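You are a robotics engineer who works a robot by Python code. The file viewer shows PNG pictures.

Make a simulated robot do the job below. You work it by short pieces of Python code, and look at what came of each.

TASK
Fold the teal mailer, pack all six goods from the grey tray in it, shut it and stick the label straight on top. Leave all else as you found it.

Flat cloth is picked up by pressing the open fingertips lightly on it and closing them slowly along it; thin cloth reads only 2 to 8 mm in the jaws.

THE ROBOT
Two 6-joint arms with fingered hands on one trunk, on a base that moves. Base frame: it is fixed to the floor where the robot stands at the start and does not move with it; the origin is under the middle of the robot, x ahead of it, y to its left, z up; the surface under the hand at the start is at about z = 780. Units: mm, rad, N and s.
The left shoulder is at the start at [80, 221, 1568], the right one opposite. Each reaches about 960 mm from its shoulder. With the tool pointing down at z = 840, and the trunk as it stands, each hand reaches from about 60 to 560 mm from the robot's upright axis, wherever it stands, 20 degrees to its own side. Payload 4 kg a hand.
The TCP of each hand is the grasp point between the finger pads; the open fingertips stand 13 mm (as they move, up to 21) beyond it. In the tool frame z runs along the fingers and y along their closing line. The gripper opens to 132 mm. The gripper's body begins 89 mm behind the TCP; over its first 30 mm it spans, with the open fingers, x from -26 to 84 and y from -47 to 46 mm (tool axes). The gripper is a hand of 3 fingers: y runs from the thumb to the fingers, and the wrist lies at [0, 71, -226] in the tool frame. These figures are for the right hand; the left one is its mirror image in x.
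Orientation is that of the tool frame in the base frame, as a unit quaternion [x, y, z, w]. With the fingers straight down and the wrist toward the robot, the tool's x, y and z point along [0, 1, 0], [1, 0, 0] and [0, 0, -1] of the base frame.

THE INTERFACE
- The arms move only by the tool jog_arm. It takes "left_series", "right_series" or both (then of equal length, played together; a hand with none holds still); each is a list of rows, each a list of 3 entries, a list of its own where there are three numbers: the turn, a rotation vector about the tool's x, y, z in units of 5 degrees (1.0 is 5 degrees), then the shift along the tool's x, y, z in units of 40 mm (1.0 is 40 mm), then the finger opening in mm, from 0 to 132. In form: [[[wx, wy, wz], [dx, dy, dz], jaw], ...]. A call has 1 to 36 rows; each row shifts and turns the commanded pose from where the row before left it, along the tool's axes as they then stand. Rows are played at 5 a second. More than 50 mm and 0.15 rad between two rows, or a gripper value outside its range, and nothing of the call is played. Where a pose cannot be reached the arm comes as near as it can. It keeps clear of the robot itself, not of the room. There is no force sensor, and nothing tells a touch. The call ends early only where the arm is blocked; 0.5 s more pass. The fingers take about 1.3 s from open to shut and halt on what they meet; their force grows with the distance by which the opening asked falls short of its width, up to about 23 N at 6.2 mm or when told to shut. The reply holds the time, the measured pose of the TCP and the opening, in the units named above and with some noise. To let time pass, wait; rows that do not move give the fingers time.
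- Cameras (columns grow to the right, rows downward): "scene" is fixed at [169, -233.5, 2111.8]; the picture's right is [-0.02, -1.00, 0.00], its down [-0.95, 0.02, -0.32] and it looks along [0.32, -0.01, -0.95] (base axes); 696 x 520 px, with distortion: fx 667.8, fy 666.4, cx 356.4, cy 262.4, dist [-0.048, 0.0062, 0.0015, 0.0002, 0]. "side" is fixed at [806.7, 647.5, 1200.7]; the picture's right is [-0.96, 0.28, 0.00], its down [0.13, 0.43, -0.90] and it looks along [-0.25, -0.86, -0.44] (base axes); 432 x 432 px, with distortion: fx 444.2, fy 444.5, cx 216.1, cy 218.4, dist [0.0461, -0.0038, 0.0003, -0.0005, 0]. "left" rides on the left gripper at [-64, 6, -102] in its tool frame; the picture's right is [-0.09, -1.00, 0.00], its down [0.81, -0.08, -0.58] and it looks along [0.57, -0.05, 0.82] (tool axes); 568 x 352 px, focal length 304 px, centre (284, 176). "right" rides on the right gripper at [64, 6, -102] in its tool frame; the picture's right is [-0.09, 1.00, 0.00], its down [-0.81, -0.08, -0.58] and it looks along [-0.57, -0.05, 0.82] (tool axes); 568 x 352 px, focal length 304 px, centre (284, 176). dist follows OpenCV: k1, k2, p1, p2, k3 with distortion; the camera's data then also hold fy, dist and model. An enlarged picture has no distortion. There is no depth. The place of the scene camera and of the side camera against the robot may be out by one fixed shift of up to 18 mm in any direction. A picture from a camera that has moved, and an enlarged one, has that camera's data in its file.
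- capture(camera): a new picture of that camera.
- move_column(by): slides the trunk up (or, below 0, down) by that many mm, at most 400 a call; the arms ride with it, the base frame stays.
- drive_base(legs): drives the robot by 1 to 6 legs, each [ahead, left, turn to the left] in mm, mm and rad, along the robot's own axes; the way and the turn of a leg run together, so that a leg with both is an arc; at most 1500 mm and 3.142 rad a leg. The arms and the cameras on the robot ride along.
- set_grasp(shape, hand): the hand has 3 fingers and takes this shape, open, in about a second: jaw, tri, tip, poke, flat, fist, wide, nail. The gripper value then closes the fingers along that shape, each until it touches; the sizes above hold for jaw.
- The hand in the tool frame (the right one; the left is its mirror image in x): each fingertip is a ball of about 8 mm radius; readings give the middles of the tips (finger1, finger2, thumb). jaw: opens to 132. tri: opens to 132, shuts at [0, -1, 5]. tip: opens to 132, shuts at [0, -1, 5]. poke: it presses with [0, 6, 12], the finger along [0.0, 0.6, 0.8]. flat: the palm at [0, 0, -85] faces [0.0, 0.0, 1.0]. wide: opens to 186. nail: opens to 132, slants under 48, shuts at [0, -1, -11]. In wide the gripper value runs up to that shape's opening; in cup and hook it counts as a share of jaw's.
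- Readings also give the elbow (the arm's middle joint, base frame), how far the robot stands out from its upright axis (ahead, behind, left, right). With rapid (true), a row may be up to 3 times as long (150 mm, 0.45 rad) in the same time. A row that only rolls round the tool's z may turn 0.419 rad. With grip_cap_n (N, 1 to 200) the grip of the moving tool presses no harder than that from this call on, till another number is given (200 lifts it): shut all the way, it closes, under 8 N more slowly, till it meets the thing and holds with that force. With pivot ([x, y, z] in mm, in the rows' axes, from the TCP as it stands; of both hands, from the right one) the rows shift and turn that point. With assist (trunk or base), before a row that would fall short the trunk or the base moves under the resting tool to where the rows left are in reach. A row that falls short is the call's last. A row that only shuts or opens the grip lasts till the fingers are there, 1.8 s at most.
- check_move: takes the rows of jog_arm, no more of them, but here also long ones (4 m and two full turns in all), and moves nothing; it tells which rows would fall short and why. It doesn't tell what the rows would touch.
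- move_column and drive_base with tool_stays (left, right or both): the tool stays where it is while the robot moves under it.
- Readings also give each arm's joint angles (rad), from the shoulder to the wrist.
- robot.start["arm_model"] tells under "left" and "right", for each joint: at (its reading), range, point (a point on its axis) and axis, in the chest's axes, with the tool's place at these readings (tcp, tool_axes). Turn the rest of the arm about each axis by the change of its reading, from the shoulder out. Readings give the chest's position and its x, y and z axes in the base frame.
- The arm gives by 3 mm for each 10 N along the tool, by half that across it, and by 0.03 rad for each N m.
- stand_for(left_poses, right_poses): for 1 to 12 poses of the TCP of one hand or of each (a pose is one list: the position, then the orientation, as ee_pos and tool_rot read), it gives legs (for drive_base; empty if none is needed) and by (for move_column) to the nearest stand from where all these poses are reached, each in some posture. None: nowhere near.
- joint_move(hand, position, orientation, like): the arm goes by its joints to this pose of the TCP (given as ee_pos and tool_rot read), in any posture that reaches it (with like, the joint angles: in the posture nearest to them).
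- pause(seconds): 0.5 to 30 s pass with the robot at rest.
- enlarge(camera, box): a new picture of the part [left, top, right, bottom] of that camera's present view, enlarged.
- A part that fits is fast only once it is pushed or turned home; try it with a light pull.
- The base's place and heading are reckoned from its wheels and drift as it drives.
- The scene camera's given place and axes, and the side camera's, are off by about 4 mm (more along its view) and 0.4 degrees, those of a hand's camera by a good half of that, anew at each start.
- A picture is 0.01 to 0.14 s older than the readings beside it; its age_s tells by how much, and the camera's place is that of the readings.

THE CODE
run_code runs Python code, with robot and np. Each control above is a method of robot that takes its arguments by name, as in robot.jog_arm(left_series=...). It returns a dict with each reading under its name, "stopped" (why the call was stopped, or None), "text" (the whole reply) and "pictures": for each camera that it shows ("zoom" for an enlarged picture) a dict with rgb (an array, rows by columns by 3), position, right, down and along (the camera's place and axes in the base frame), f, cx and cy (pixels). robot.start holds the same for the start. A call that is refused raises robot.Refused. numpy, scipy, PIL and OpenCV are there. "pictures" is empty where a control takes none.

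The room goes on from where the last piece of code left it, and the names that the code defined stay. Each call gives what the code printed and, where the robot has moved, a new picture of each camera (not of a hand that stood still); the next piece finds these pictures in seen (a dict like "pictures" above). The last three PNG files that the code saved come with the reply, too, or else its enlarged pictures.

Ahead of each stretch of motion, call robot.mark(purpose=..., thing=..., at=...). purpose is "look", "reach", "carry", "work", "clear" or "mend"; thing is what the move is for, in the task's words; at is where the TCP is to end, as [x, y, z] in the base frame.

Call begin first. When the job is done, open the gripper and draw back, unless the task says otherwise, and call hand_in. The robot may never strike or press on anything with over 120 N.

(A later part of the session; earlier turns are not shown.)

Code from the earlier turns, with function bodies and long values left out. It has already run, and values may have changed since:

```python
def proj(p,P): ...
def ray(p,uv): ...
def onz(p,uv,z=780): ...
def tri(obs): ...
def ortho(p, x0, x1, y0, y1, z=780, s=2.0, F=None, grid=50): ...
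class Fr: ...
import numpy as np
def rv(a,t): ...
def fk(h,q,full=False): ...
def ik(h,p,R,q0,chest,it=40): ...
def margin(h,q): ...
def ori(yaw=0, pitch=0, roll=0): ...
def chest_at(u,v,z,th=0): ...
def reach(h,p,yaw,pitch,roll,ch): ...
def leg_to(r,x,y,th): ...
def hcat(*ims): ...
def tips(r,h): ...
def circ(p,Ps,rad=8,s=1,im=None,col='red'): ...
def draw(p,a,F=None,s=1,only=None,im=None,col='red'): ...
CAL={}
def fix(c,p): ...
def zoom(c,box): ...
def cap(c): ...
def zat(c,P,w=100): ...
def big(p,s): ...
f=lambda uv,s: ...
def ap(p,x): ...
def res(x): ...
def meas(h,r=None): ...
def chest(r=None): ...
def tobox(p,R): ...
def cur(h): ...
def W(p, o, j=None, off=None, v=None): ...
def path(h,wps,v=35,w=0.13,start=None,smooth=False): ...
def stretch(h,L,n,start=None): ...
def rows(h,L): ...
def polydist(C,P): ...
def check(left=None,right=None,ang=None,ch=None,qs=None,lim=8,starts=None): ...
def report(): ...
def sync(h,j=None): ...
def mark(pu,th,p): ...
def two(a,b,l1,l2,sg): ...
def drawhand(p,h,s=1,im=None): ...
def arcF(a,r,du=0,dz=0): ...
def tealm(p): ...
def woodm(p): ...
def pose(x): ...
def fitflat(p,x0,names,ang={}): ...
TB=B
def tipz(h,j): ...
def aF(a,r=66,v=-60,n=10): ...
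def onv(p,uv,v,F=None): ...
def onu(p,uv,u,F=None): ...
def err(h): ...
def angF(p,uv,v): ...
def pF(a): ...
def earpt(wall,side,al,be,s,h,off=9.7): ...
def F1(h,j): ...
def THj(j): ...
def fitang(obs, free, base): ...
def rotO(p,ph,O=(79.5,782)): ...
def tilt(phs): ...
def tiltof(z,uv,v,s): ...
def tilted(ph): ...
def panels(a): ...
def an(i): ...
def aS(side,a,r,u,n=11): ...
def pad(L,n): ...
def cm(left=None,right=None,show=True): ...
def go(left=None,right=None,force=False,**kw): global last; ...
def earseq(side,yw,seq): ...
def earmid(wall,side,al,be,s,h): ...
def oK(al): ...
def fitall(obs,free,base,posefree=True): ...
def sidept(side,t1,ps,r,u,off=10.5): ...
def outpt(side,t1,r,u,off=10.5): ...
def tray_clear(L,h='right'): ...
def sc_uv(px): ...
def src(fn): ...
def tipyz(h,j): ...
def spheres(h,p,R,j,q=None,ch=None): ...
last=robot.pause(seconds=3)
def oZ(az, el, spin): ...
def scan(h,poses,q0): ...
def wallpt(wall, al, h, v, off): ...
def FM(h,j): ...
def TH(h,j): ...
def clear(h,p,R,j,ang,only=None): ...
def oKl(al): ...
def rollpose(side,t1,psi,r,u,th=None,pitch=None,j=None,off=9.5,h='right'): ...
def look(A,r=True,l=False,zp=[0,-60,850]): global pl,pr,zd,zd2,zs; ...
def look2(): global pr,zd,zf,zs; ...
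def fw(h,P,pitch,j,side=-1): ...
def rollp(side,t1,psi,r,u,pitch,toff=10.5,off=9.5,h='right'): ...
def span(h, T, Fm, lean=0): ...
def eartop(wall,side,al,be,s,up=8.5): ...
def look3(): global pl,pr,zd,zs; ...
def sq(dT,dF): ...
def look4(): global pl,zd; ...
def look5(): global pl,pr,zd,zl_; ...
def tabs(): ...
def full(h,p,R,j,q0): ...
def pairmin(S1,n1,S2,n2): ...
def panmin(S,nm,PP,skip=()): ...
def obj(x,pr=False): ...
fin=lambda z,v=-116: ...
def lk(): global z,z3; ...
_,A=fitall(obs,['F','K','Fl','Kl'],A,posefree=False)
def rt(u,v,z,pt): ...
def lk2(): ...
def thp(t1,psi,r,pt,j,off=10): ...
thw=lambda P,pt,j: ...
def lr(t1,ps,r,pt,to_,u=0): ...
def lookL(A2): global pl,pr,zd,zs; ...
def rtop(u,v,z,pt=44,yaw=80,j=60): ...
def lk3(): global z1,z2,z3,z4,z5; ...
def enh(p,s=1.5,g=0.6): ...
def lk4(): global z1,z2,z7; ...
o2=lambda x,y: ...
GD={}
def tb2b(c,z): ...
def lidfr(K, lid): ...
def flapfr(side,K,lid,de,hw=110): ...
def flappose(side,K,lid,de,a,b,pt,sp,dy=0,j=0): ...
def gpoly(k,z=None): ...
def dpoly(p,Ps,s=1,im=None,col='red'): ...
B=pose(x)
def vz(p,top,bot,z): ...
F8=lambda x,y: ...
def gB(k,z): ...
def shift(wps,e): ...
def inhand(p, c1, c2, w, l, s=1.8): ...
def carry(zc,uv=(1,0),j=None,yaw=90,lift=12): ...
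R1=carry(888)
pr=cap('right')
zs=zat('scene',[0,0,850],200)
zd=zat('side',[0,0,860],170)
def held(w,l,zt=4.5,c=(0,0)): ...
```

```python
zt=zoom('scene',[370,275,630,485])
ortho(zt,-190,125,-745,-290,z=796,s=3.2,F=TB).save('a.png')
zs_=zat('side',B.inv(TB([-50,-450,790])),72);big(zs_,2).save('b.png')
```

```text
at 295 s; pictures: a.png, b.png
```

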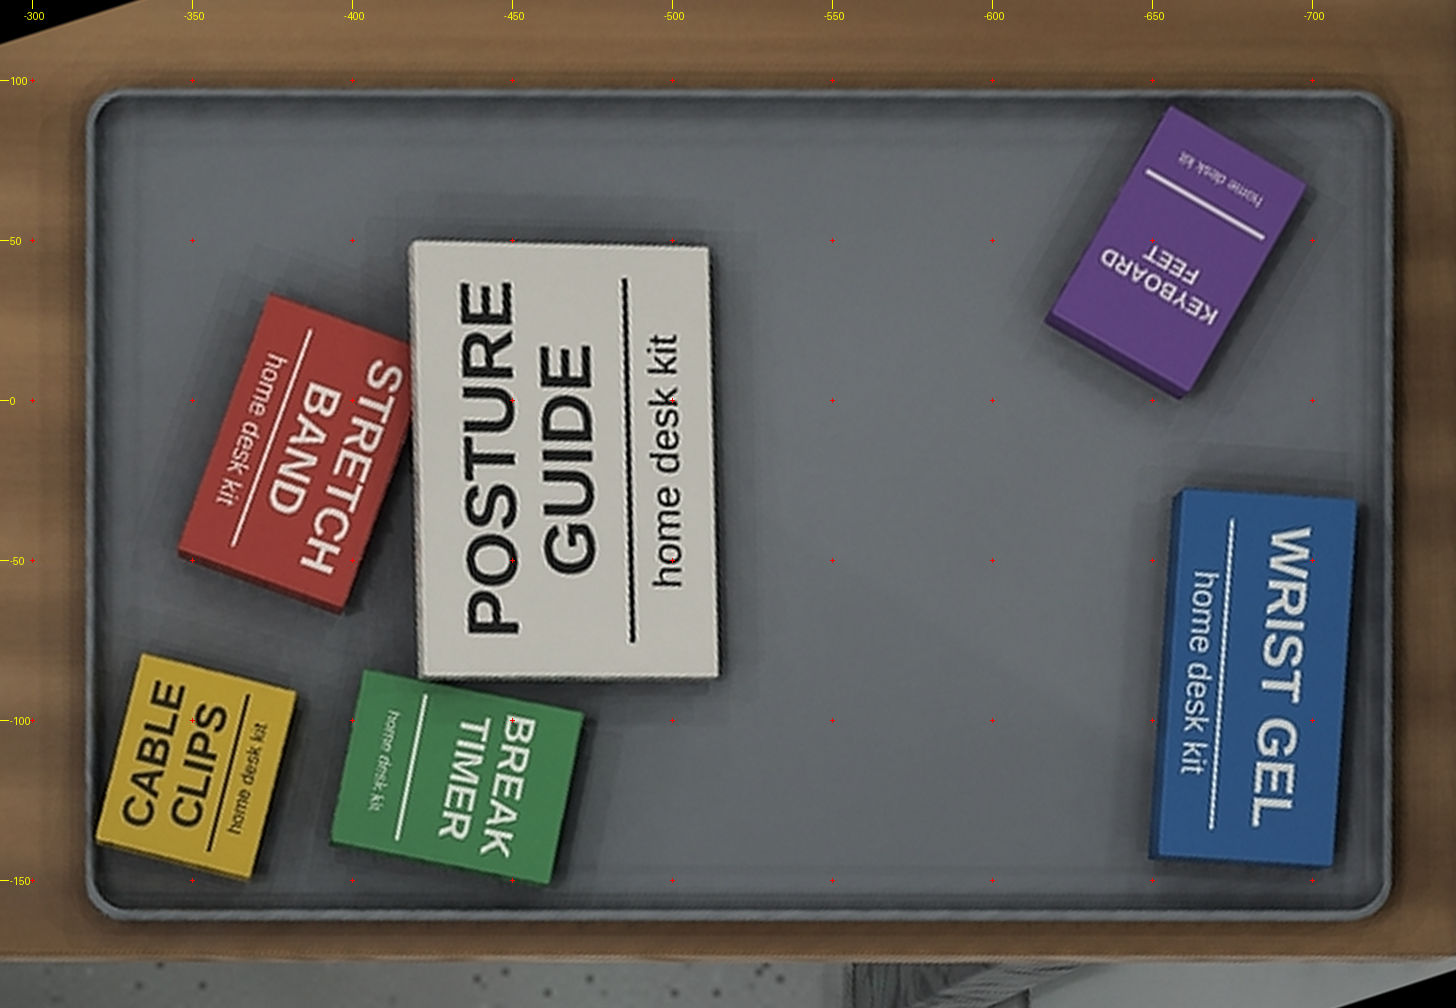

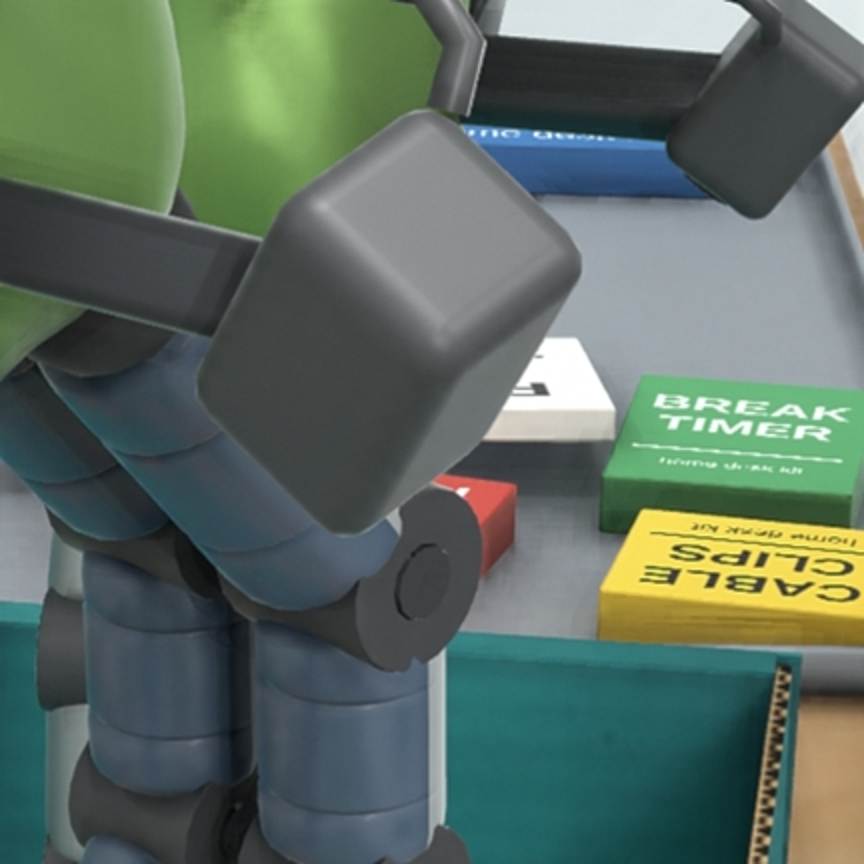

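```python
def oray(x,y): return proj(zt,TB([*o2(x,y),796]))
for (x,y),px in(((421,677),(616,408)),((719,676),(580,338))):
    X,e=tri([(zt,oray(x,y)),(zs_,f(px,2))]);print(TB.inv(X).round(1),np.round(e,1))
X,e=tri([(zt,oray(333,840)),(zs_,f((860,497),2))]) if False else (None,None)
X,e=tri([(zt,oray(364,670)),(zs_,f((603,478),2))]);print('green',TB.inv(X).round(1),np.round(e,1),vz(zs_,f((603,478),2),f((600,529),2),X[2]))
X,e=tri([(zt,oray(343,609)),(zs_,f((517,485),2))]);print('red',TB.inv(X).round(1),np.round(e,1),vz(zs_,f((517,485),2),f((514,537),2),X[2]))
print('guide thick',806-vz(zs_,f((616,408),2),f((613,440),2),806))
CW=np.array([TB.inv(onz(zt,oray(*p),z)) for p,z in(((412,240),806),((709,246),791.5),((719,676),791.5),((421,677),806))]);print(CW.round(1),CW.mean(0))
```

```text
[ -87.8 -420.9  806.7] [0.7 0.7]
[ -85.4 -515.3  791.4] [0.1 0.1]
green [ -84.1 -403.8  796.5] [0.5 0.5] 784.588625849954
red [ -65.  -397.2  797. ] [0.6 0.6] 784.8730520221799
guide thick 7.527000127333395
[[  47.1 -418.1  806. ]
 [  49.3 -512.1  791.5]
 [ -85.6 -515.3  791.5]
 [ -88.4 -420.9  806. ]] [ -19.38607576 -466.57350283  798.75      ]
at 295 s; pictures: none, as the robot has not moved
```

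```python
GD['white'].update(c=CW.mean(0)[:2],yaw=91.5,top=798.8)
def twopt(k,zT,zF,j,dv=0,du=0):
    g,yw=gB(k,0);a=np.radians(yw);e=np.array([np.cos(a),np.sin(a),0]);l=np.array([e[1],-e[0],0]);pt=np.degrees(np.arcsin((zF-zT+.5)/(j+17)))
    c=np.array([g[0],g[1],(zT+zF)/2])+dv*e+du*l
    return W(c,(yw,pt,0),j,(FM('right',j)+TH('right',j))/2)
wg=twopt('white',792.8,809.5,107)
print(wg[0],np.degrees(np.arcsin(wg[1][2,1])))
R1=path('right',[W([-4,-90,892],(92,2,0),95),W([10,-260,880],(96,6,0),105),(wg[0]+[0,0,30],wg[1],107,None)],v=45)
q=check(right=R1,ang=A,lim=12)
mark('mend','posture guide',wg[0])
go(right=R1)
pr=cap('right');dpoly(pr,[TB(CW)]+[gpoly(k) for k in GD if k!='white'],1.8).save('b.png')
```

```text
[  46.04001191 -431.98304187  805.92343701] 7.973187723905537
rows 12 margins {'left': (np.float64(0.51), 'j7', 0), 'right': (np.float64(0.1), 'j6', 0)} max dq {'left': np.float64(0.04), 'right': np.float64(0.16)}
   hands ((171.4), 'fore', 'wrist', 0)
left p [-19.4 296.2 966.9] err [-0.3 -2.7  1.9] rot err [ 0.3 -1.4  0.3] w 39.5 tips [[-45.1, 279.8, 971.9], [-26.0, 266.4, 970.9], [-4.3, 317.2, 954.2]]
right p [  48.1 -430.   834.3] err [ 2.1  2.  -1.6] rot err [ 0.1 -0.2  0.1] w 108.1 tips [[25.9, -371.6, 836.6], [49.2, -367.7, 836.7], [59.6, -490.3, 822.0]]
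t 298.1 stopped None chest z 1568.0
at 298 s; pictures: scene, right, side, b.png
```

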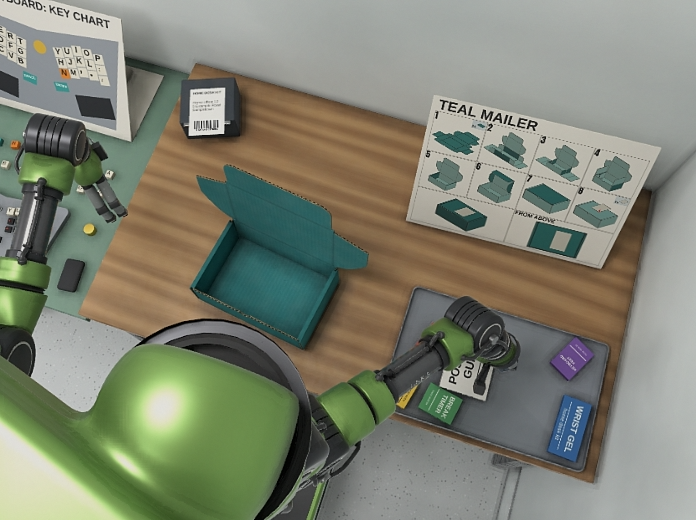

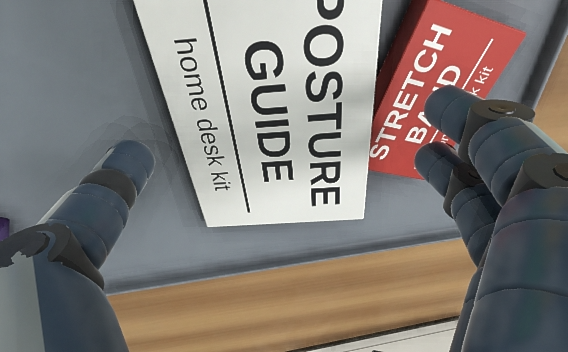

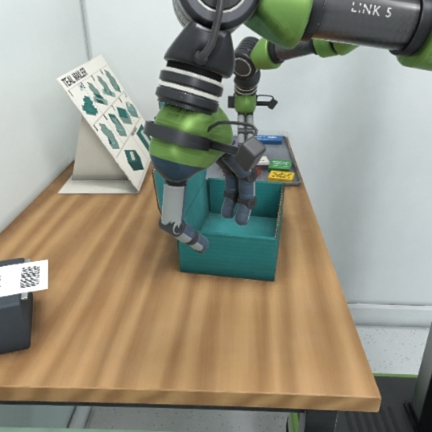

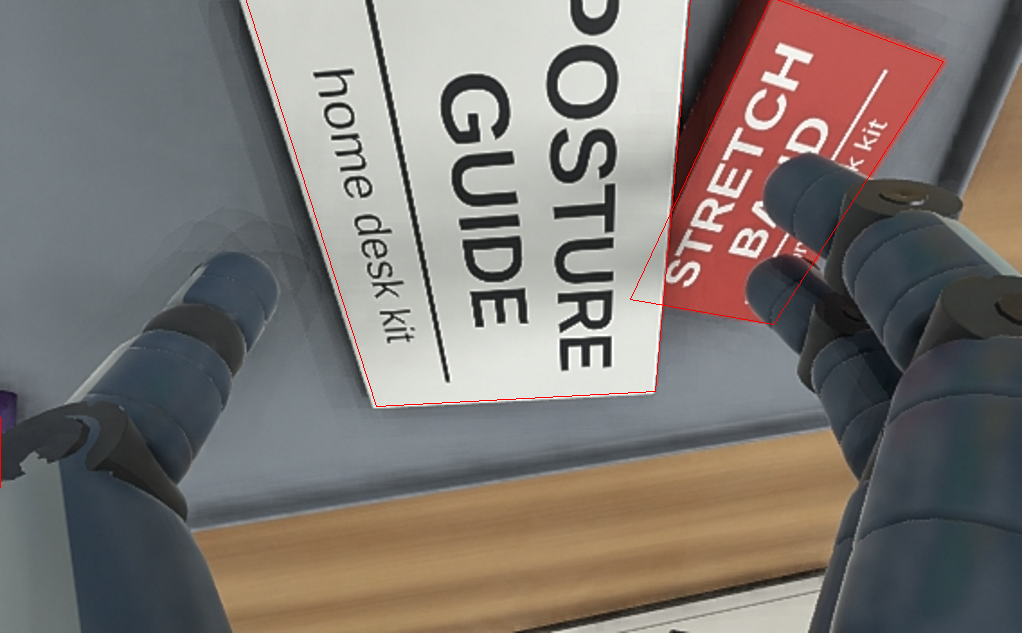

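```python
e=err('right')
tgt=wg[0]+[0,-0.5,-1.7]
R1=path('right',[(tgt-e+[0,0,8],wg[1],105,12),(tgt-e,wg[1],104,4)])
R1=R1+[R1[-1][:2]+(70,)]
mark('mend','posture guide',tgt)
go(right=R1,grip_cap_n=4)
pr=cap('right');dpoly(pr,[TB(CW)]+[gpoly(k) for k in GD if k!='white'],1.8).save('b.png')
```

```text
left p [-19.7 296.5 966.9] err [-0.5 -2.4  1.9] rot err [ 0.3 -1.4  0.3] w 39.5 tips [[-45.4, 280.1, 971.9], [-26.3, 266.7, 970.9], [-4.5, 317.5, 954.2]]
right p [  46.7 -434.6  805.5] err [ 2.7 -0.2 -0.3] rot err [-0.4 -0.5 -0.1] w 90.9 tips [[25.4, -382.9, 807.0], [49.8, -378.7, 808.1], [55.6, -486.4, 794.8]]
t 300.4 stopped None chest z 1567.9
at 300 s; pictures: scene, right, side, b.png
```

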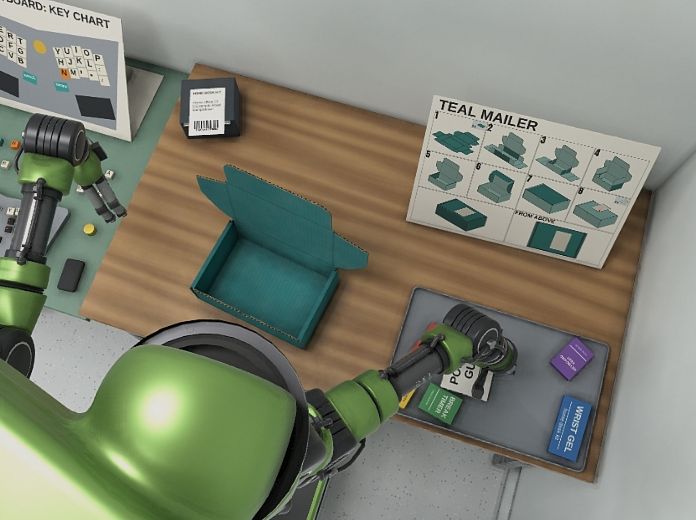

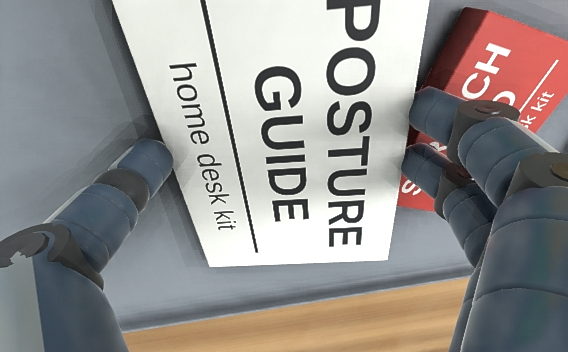

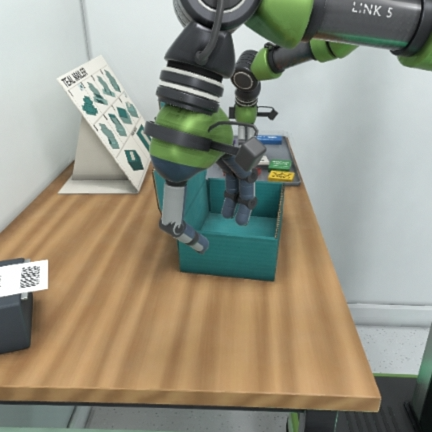

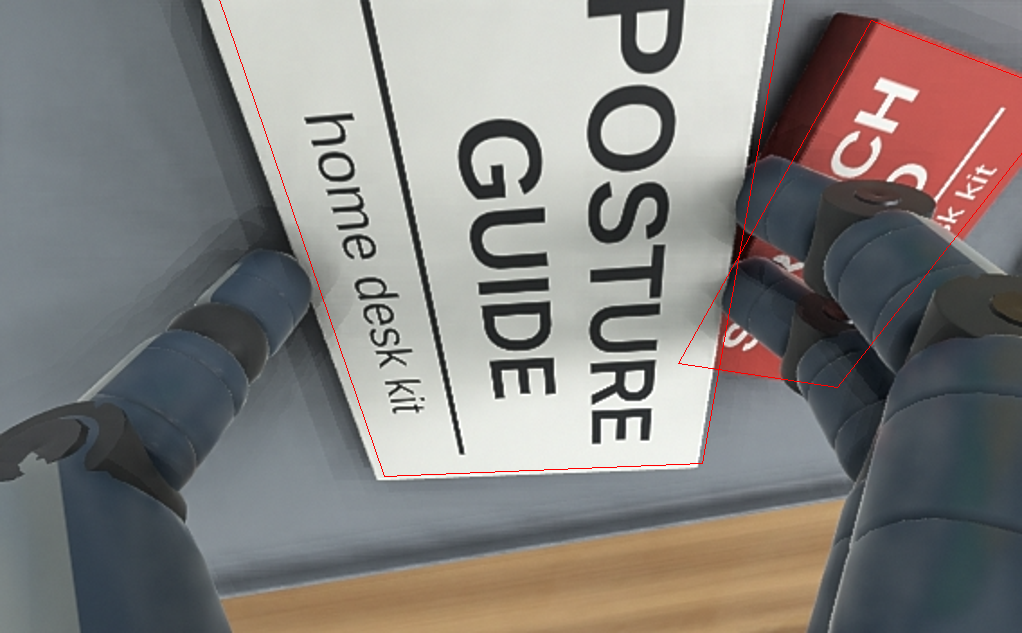

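```python
p0,R0,j0=cur('right')
R1=path('right',[(p0+[0,0,-7.5],R0@rv([1,0,0],-np.radians(0.7)),70,2.5)])
mark('mend','posture guide',R1[-1][0])
go(right=R1,grip_cap_n=4)
pr=cap('right');dpoly(pr,[TB(CW)]+[gpoly(k) for k in GD if k!='white'],1.8).save('b.png')
zs_=zat('side',B.inv(TB([-30,-450,790])),72);big(zs_,1.6).save('a.png')
```

```text
left p [-21.6 297.3 967.7] err [-2.4 -1.5  2.7] rot err [ 0.1 -1.3  0.2] w 39.5 tips [[-47.3, 281.0, 972.8], [-28.2, 267.6, 971.8], [-6.4, 318.3, 954.9]]
right p [  46.7 -436.4  803.4] err [ 2.7 -2.   5.1] rot err [-1.5 -0.6  0.1] w 87.8 tips [[24.8, -384.3, 805.5], [49.2, -381.2, 805.0], [55.8, -487.9, 793.9]]
t 301.5 stopped None chest z 1568.3
at 301 s; pictures: scene, side, b.png, a.png
```

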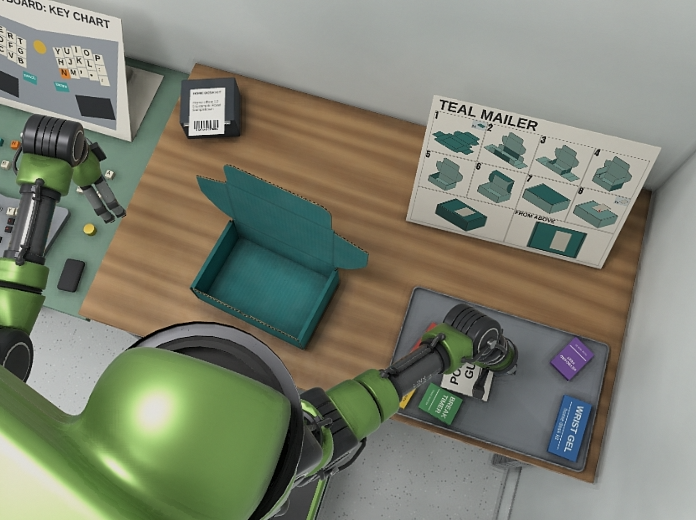

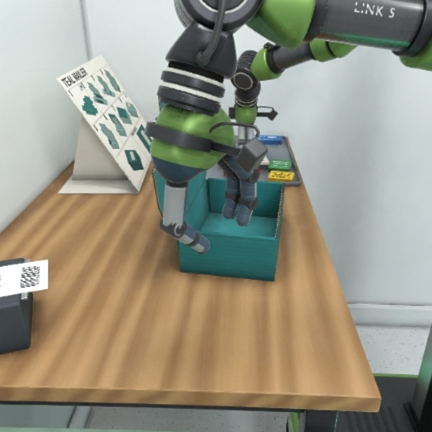

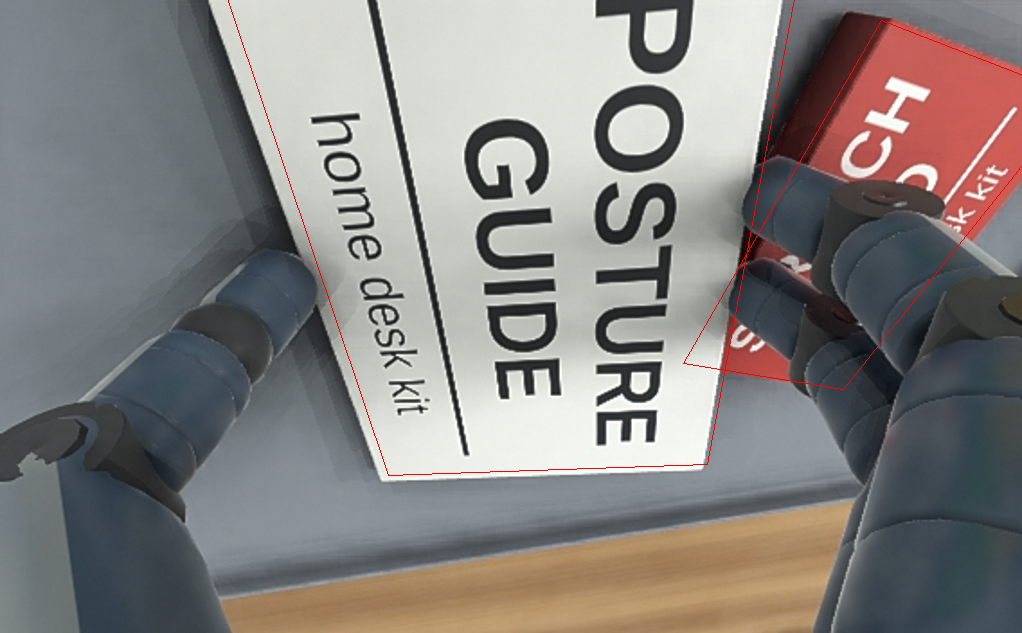

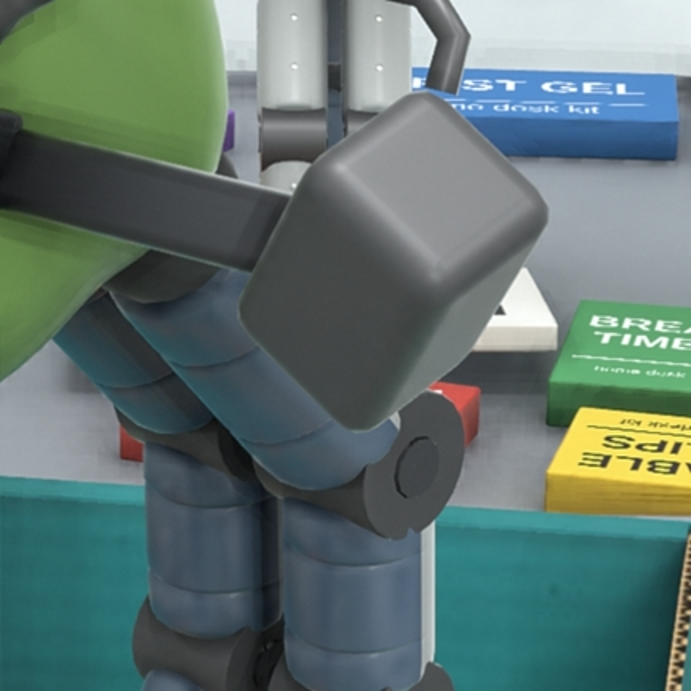

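```python
z1=zoom('right',[110,115,220,183]);z2=zoom('right',[370,80,510,167]);z3=zat('scene',[55,-490,792],50)
T_=tips(last,'right')
hcat(circ(z1,[T_[2]],8,1.5),circ(z2,T_[:2],8,1.5)).save('a.png');circ(z3,[T_[2]],8,1.3).save('b.png')
```

```text
at 301 s; pictures: a.png, b.png
```

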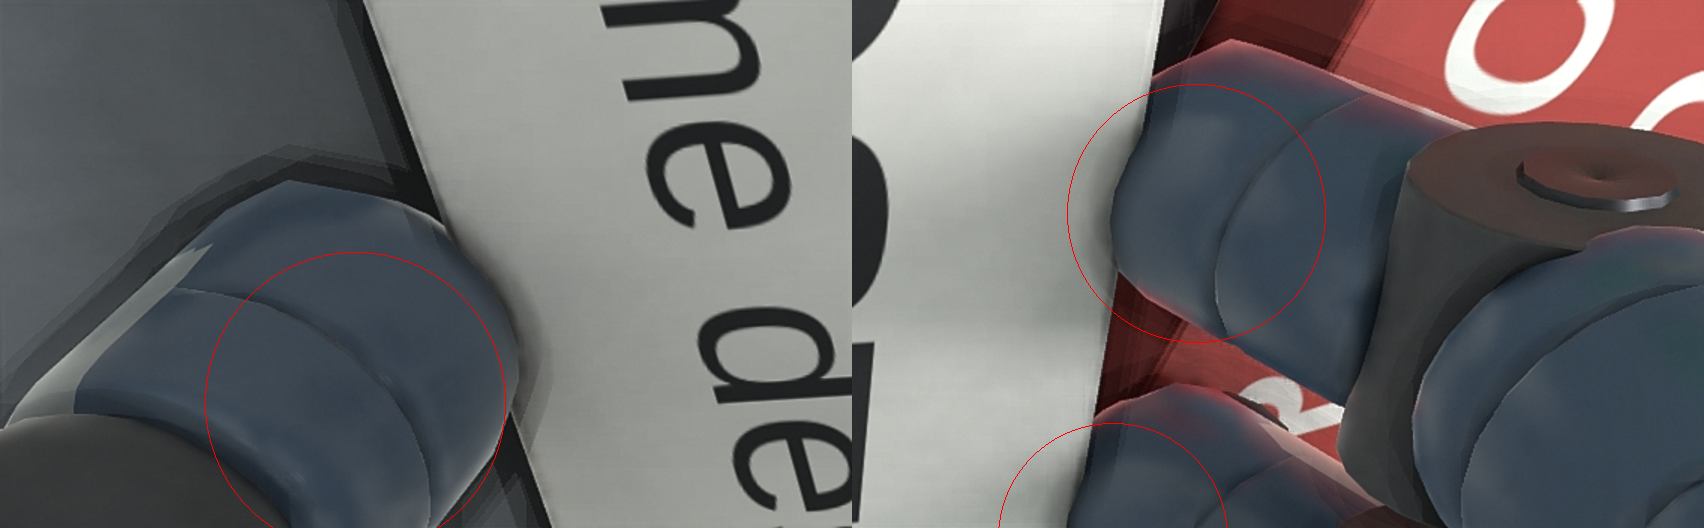

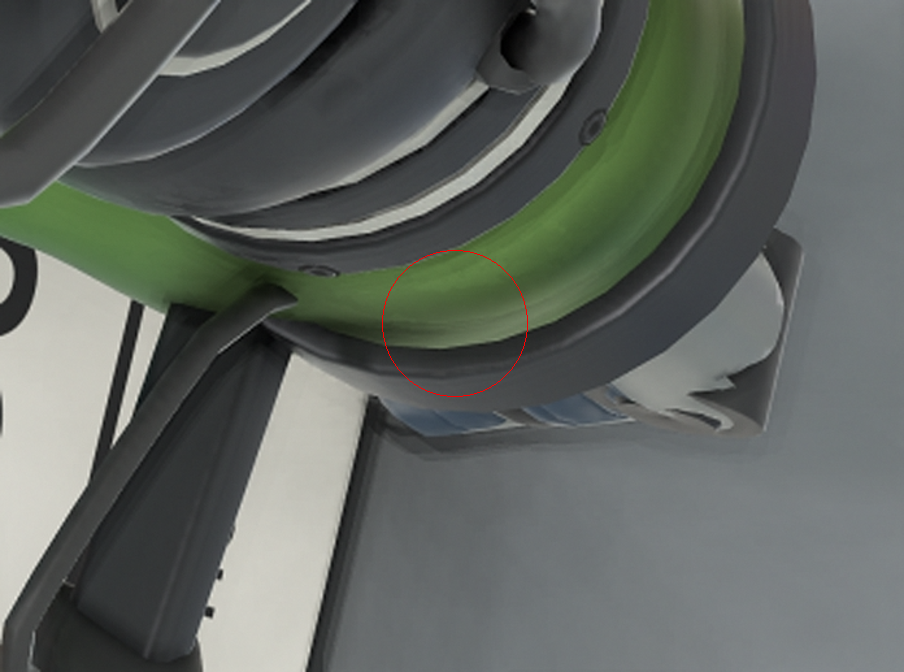

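```python
p0,R0,j0=cur('right')
R1=[(p0+[0,0,0.5],R0,104)]*2
go(right=R1,grip_cap_n=8)
pr=cap('right');dpoly(pr,[TB(CW)]+[gpoly(k) for k in GD if k!='white'],1.8).save('b.png')
z1=zoom('right',[90,115,200,183]);z2=zoom('right',[380,80,520,167]);T_=tips(last,'right')
hcat(circ(z1,[T_[2]],8,1.5),circ(z2,T_[:2],8,1.5)).save('a.png')
```

```text
left p [-19.8 298.1 968.7] err [-0.7 -0.8  3.7] rot err [ 0.1 -1.3  0.2] w 39.5 tips [[-45.5, 281.8, 973.8], [-26.5, 268.3, 972.8], [-4.7, 319.0, 955.9]]
right p [  47.9 -432.4  803.9] err [4.  2.  5.1] rot err [-1.9 -0.7  0.5] w 107.0 tips [[24.6, -374.1, 805.5], [48.3, -370.3, 806.4], [59.4, -496.7, 791.6]]
t 303.3 stopped None chest z 1568.0
at 303 s; pictures: scene, right, side, b.png, a.png
```

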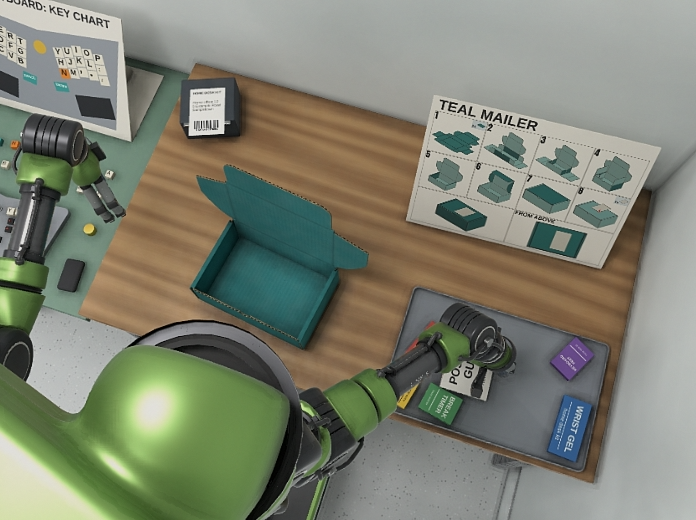

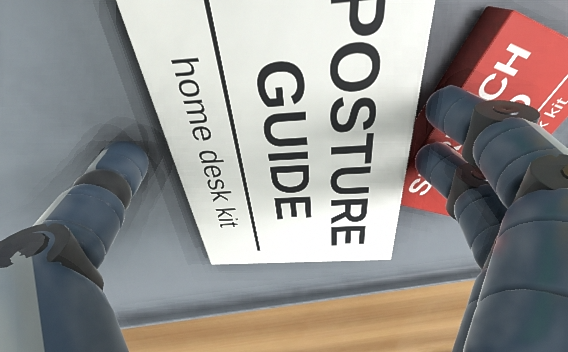

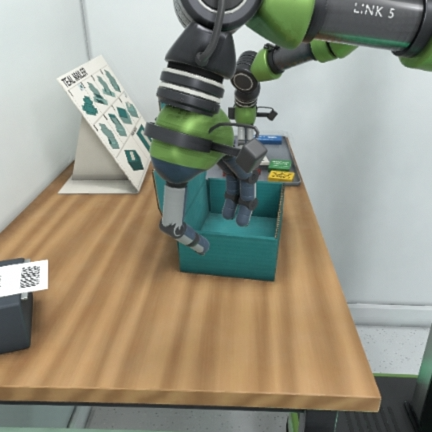

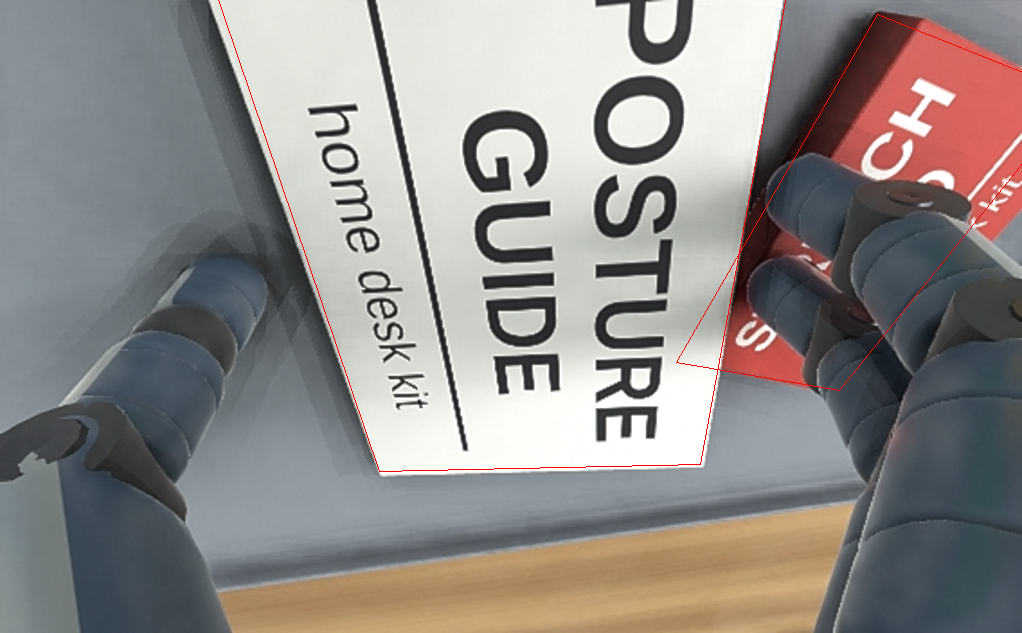

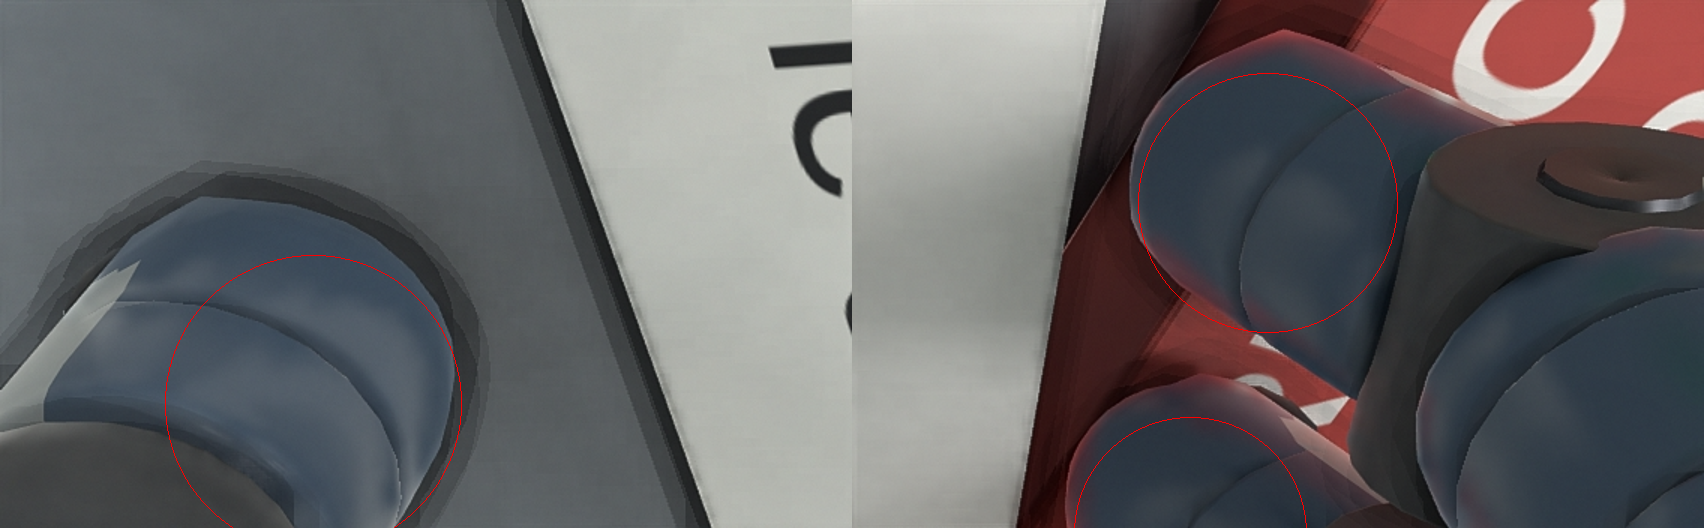

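```python
p0,R0,j0=cur('right')
g,yw=gB('white',0);a=np.radians(yw);ev=np.array([np.cos(a),np.sin(a),0])
p1=p0+[0,0,3]
R1=[(p1,R0,104),(p1,R0,70)]
mark('mend','posture guide',p1+74*ev)
go(right=R1,grip_cap_n=6)
pr=cap('right');big(pr,1.8).save('b.png')
```

```text
left p [-19.3 295.5 967.7] err [-0.1 -3.4  2.7] rot err [ 0.2 -1.3  0.2] w 39.5 tips [[-45.0, 279.1, 972.8], [-25.9, 265.7, 971.7], [-4.1, 316.4, 955.0]]
right p [  47.4 -436.   803.8] err [ 3.4 -1.6  2. ] rot err [-1.2 -0.6  0.7] w 70.9 tips [[27.7, -396.5, 804.1], [50.7, -391.4, 804.6], [56.5, -481.8, 793.6]]
t 306.0 stopped None chest z 1567.6
at 306 s; pictures: scene, right, side, b.png
```

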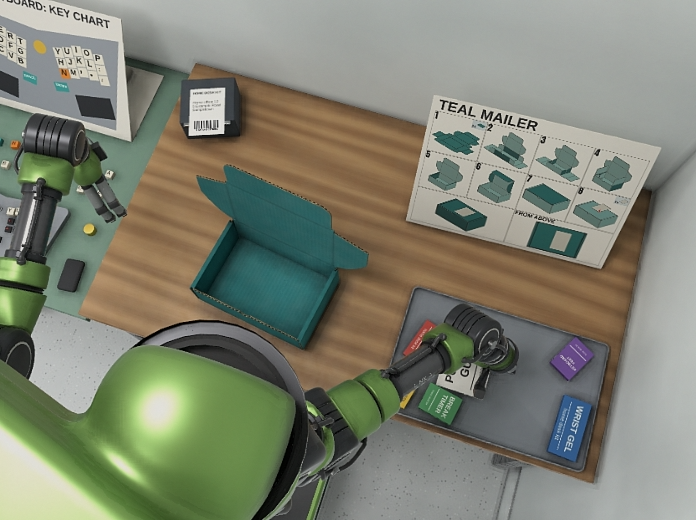

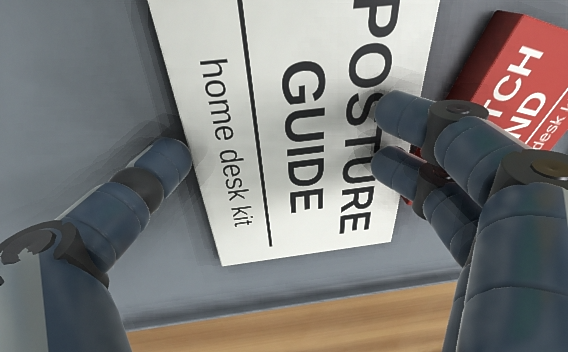

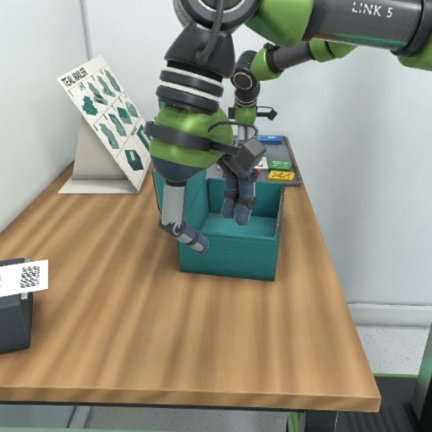

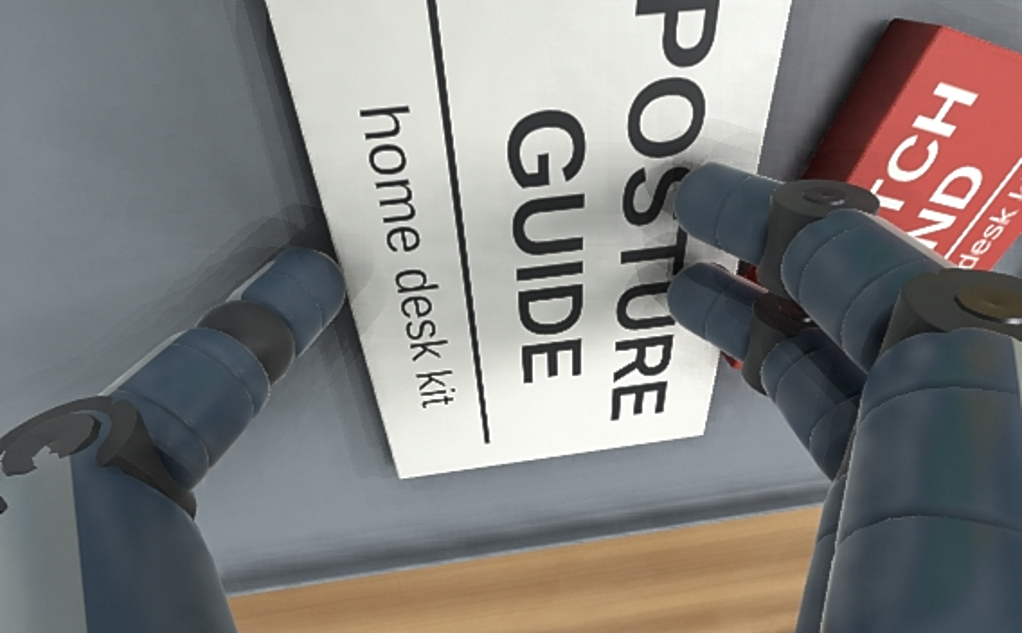

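```python
zt=zoom('scene',[370,275,630,485])
ortho(zt,-190,125,-605,-290,z=796,s=3.2,F=TB).save('a.png')
for px in ((399,478),(705,435),(265,0),(792,0)): print(TB.inv(onz(pr,f(px,1.8),792.5)).round(1))
for px in ((940,27),): print(TB.inv(onz(pr,f(px,1.8),798)).round(1))
```

```text
[  50.9 -510.1  792.5]
[  51.1 -413.3  792.5]
[ -75.7 -510.8  792.5]
[ -69.2 -414.3  792.5]
[ -63.1 -385.8  798. ]
at 306 s; pictures: a.png
```

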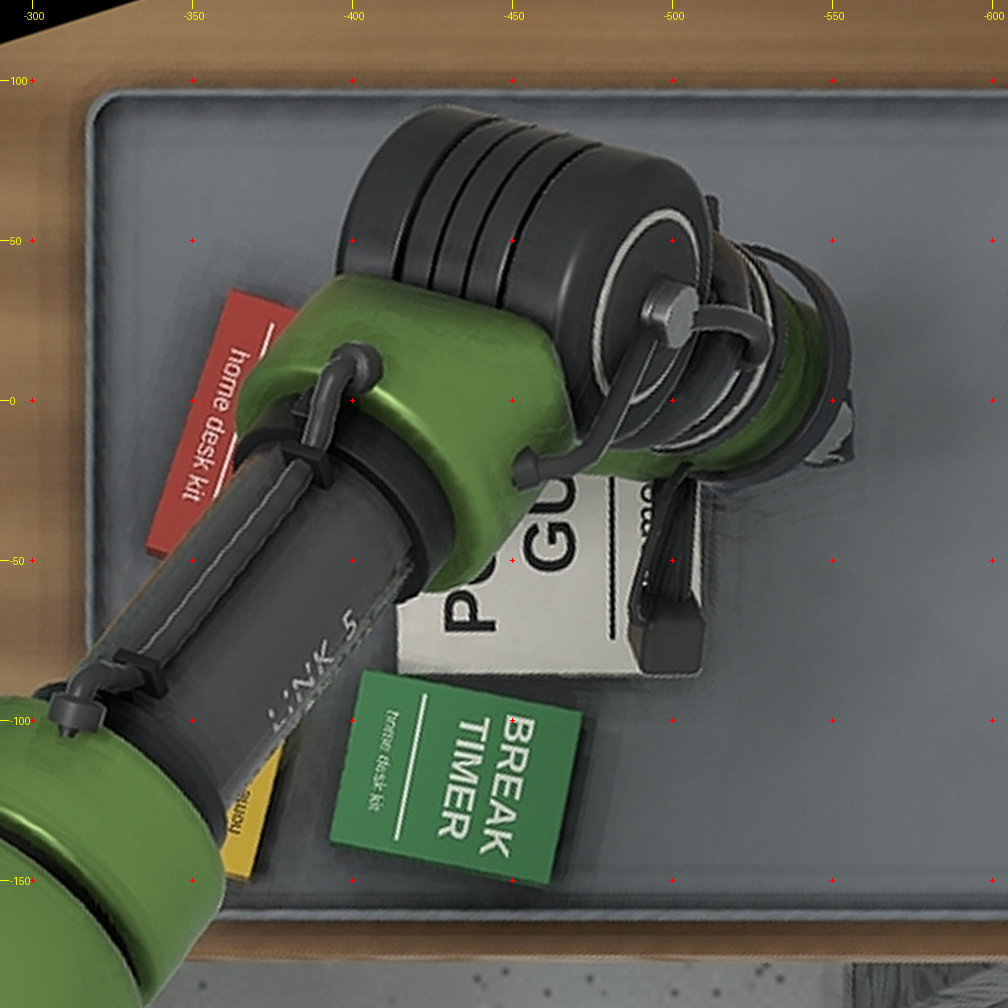

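```python
print(CAL.keys())
def upd(k,c,yaw,top=None):
    GD[k].update(c=np.array(c,float),yaw=yaw)
    if top: GD[k]['top']=top
upd('white',[-17.5,-462],90.3,791.8);upd('red',[-14.6,-375.3],72.3)
upd('green',[-118.1,-433.0],78.8)
g,yw=gB('white',0);a=np.radians(yw);ev=np.array([np.cos(a),np.sin(a),0])
Fm=B.inv(tips(last,'right')[:2].mean(0));print(Fm,TB.inv(B(Fm)))
e=np.array([2.5,0.5,-1.5])
F0_=np.array([Fm[0],Fm[1],0])
wp=lambda d,z,pt,j,v=None:W(F0_+d*ev+[0,0,z]-e,(yw,pt,0),j,FM('right',j),v)
R1=path('right',[wp(0,806,0,80,3),wp(0,797.5,-3,84,3)],w=0.05)
mark('mend','posture guide',R1[-1][0])
go(right=R1)
pr=cap('right');dpoly(pr,[gpoly(k) for k in GD],1.8).save('b.png')
```

```text
dict_keys(['side', 'scene'])
[  39.19338578 -393.93264061  804.33661369] [ -20.5200558  -428.09244029  804.33661369]
left p [-19.6 297.2 967.5] err [-0.4 -1.6  2.5] rot err [ 0.1 -1.4  0.2] w 39.5 tips [[-45.3, 280.9, 972.6], [-26.2, 267.4, 971.6], [-4.4, 318.2, 954.8]]
right p [  45.3 -442.9  807.9] err [1.  0.6 1.3] rot err [0.9 0.1 0.5] w 84.0 tips [[25.5, -395.9, 801.0], [49.3, -391.8, 800.5], [53.5, -492.8, 805.7]]
t 308.0 stopped None chest z 1568.6
at 308 s; pictures: scene, right, side, b.png
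```

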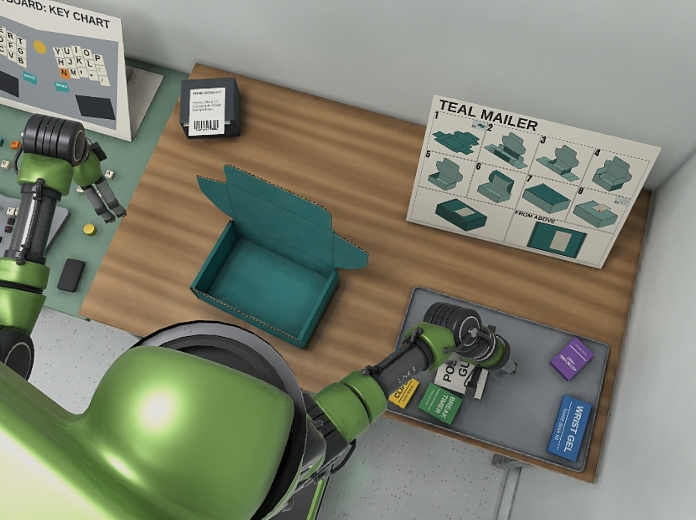

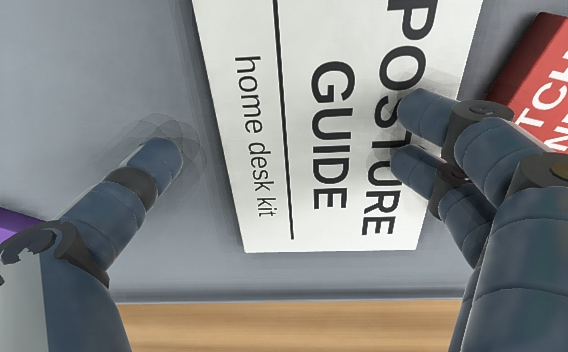

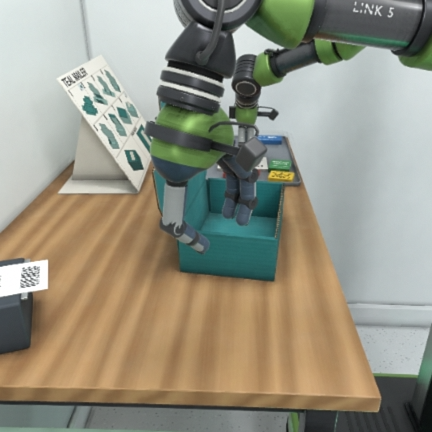

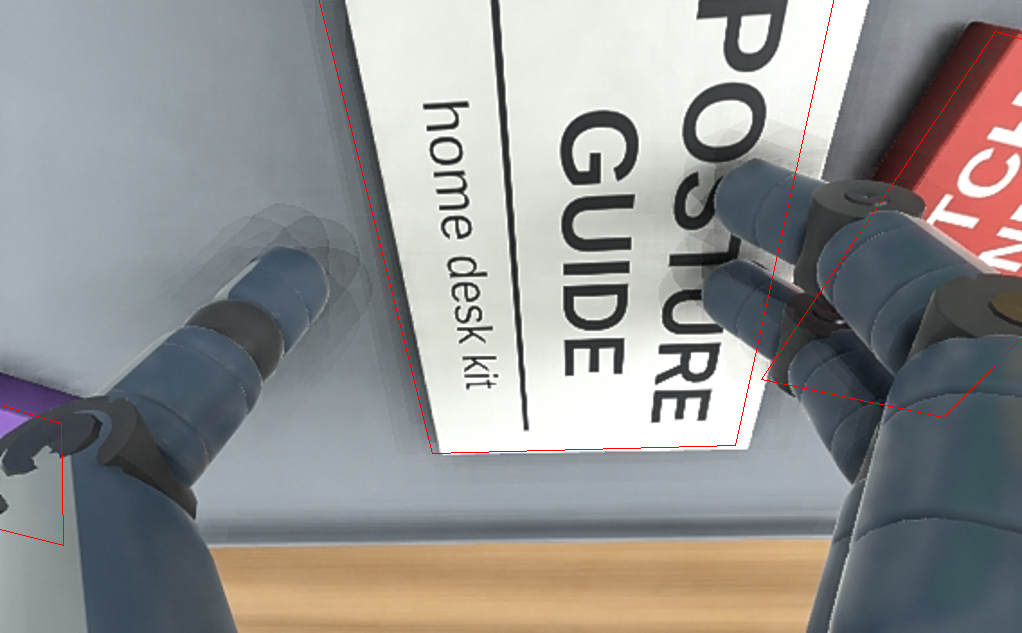

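```python
R1=path('right',[wp(-29,798.3,-3,84,10)])
upd('white',[-18,-486],89.3)
g,yw=gB('white',0)
R1+=path('right',[wp(-29,806,-2,84,8),W(g+[0,0,813]-e,(yw,0,0),110,v=12)],start=R1[-1])
mark('mend','posture guide',R1[-1][0])
go(right=R1)
pr=cap('right');dpoly(pr,[gpoly('white',794)]+[gpoly(k,GD[k]['top']+1.5) for k in GD if k!='white'],1.8).save('b.png')
```

```text
left p [-18.  296.2 968.7] err [ 1.2 -2.6  3.7] rot err [ 0.2 -1.3  0.2] w 39.5 tips [[-43.7, 279.9, 973.8], [-24.6, 266.5, 972.7], [-2.8, 317.2, 956.0]]
right p [  49.3 -451.6  812. ] err [ 1.6 -0.3 -2.5] rot err [-0.2 -0.2  0.3] w 111.0 tips [[29.0, -392.3, 805.6], [51.7, -387.6, 807.2], [58.4, -514.2, 807.6]]
t 310.1 stopped None chest z 1566.9
at 310 s; pictures: scene, right, side, b.png
```

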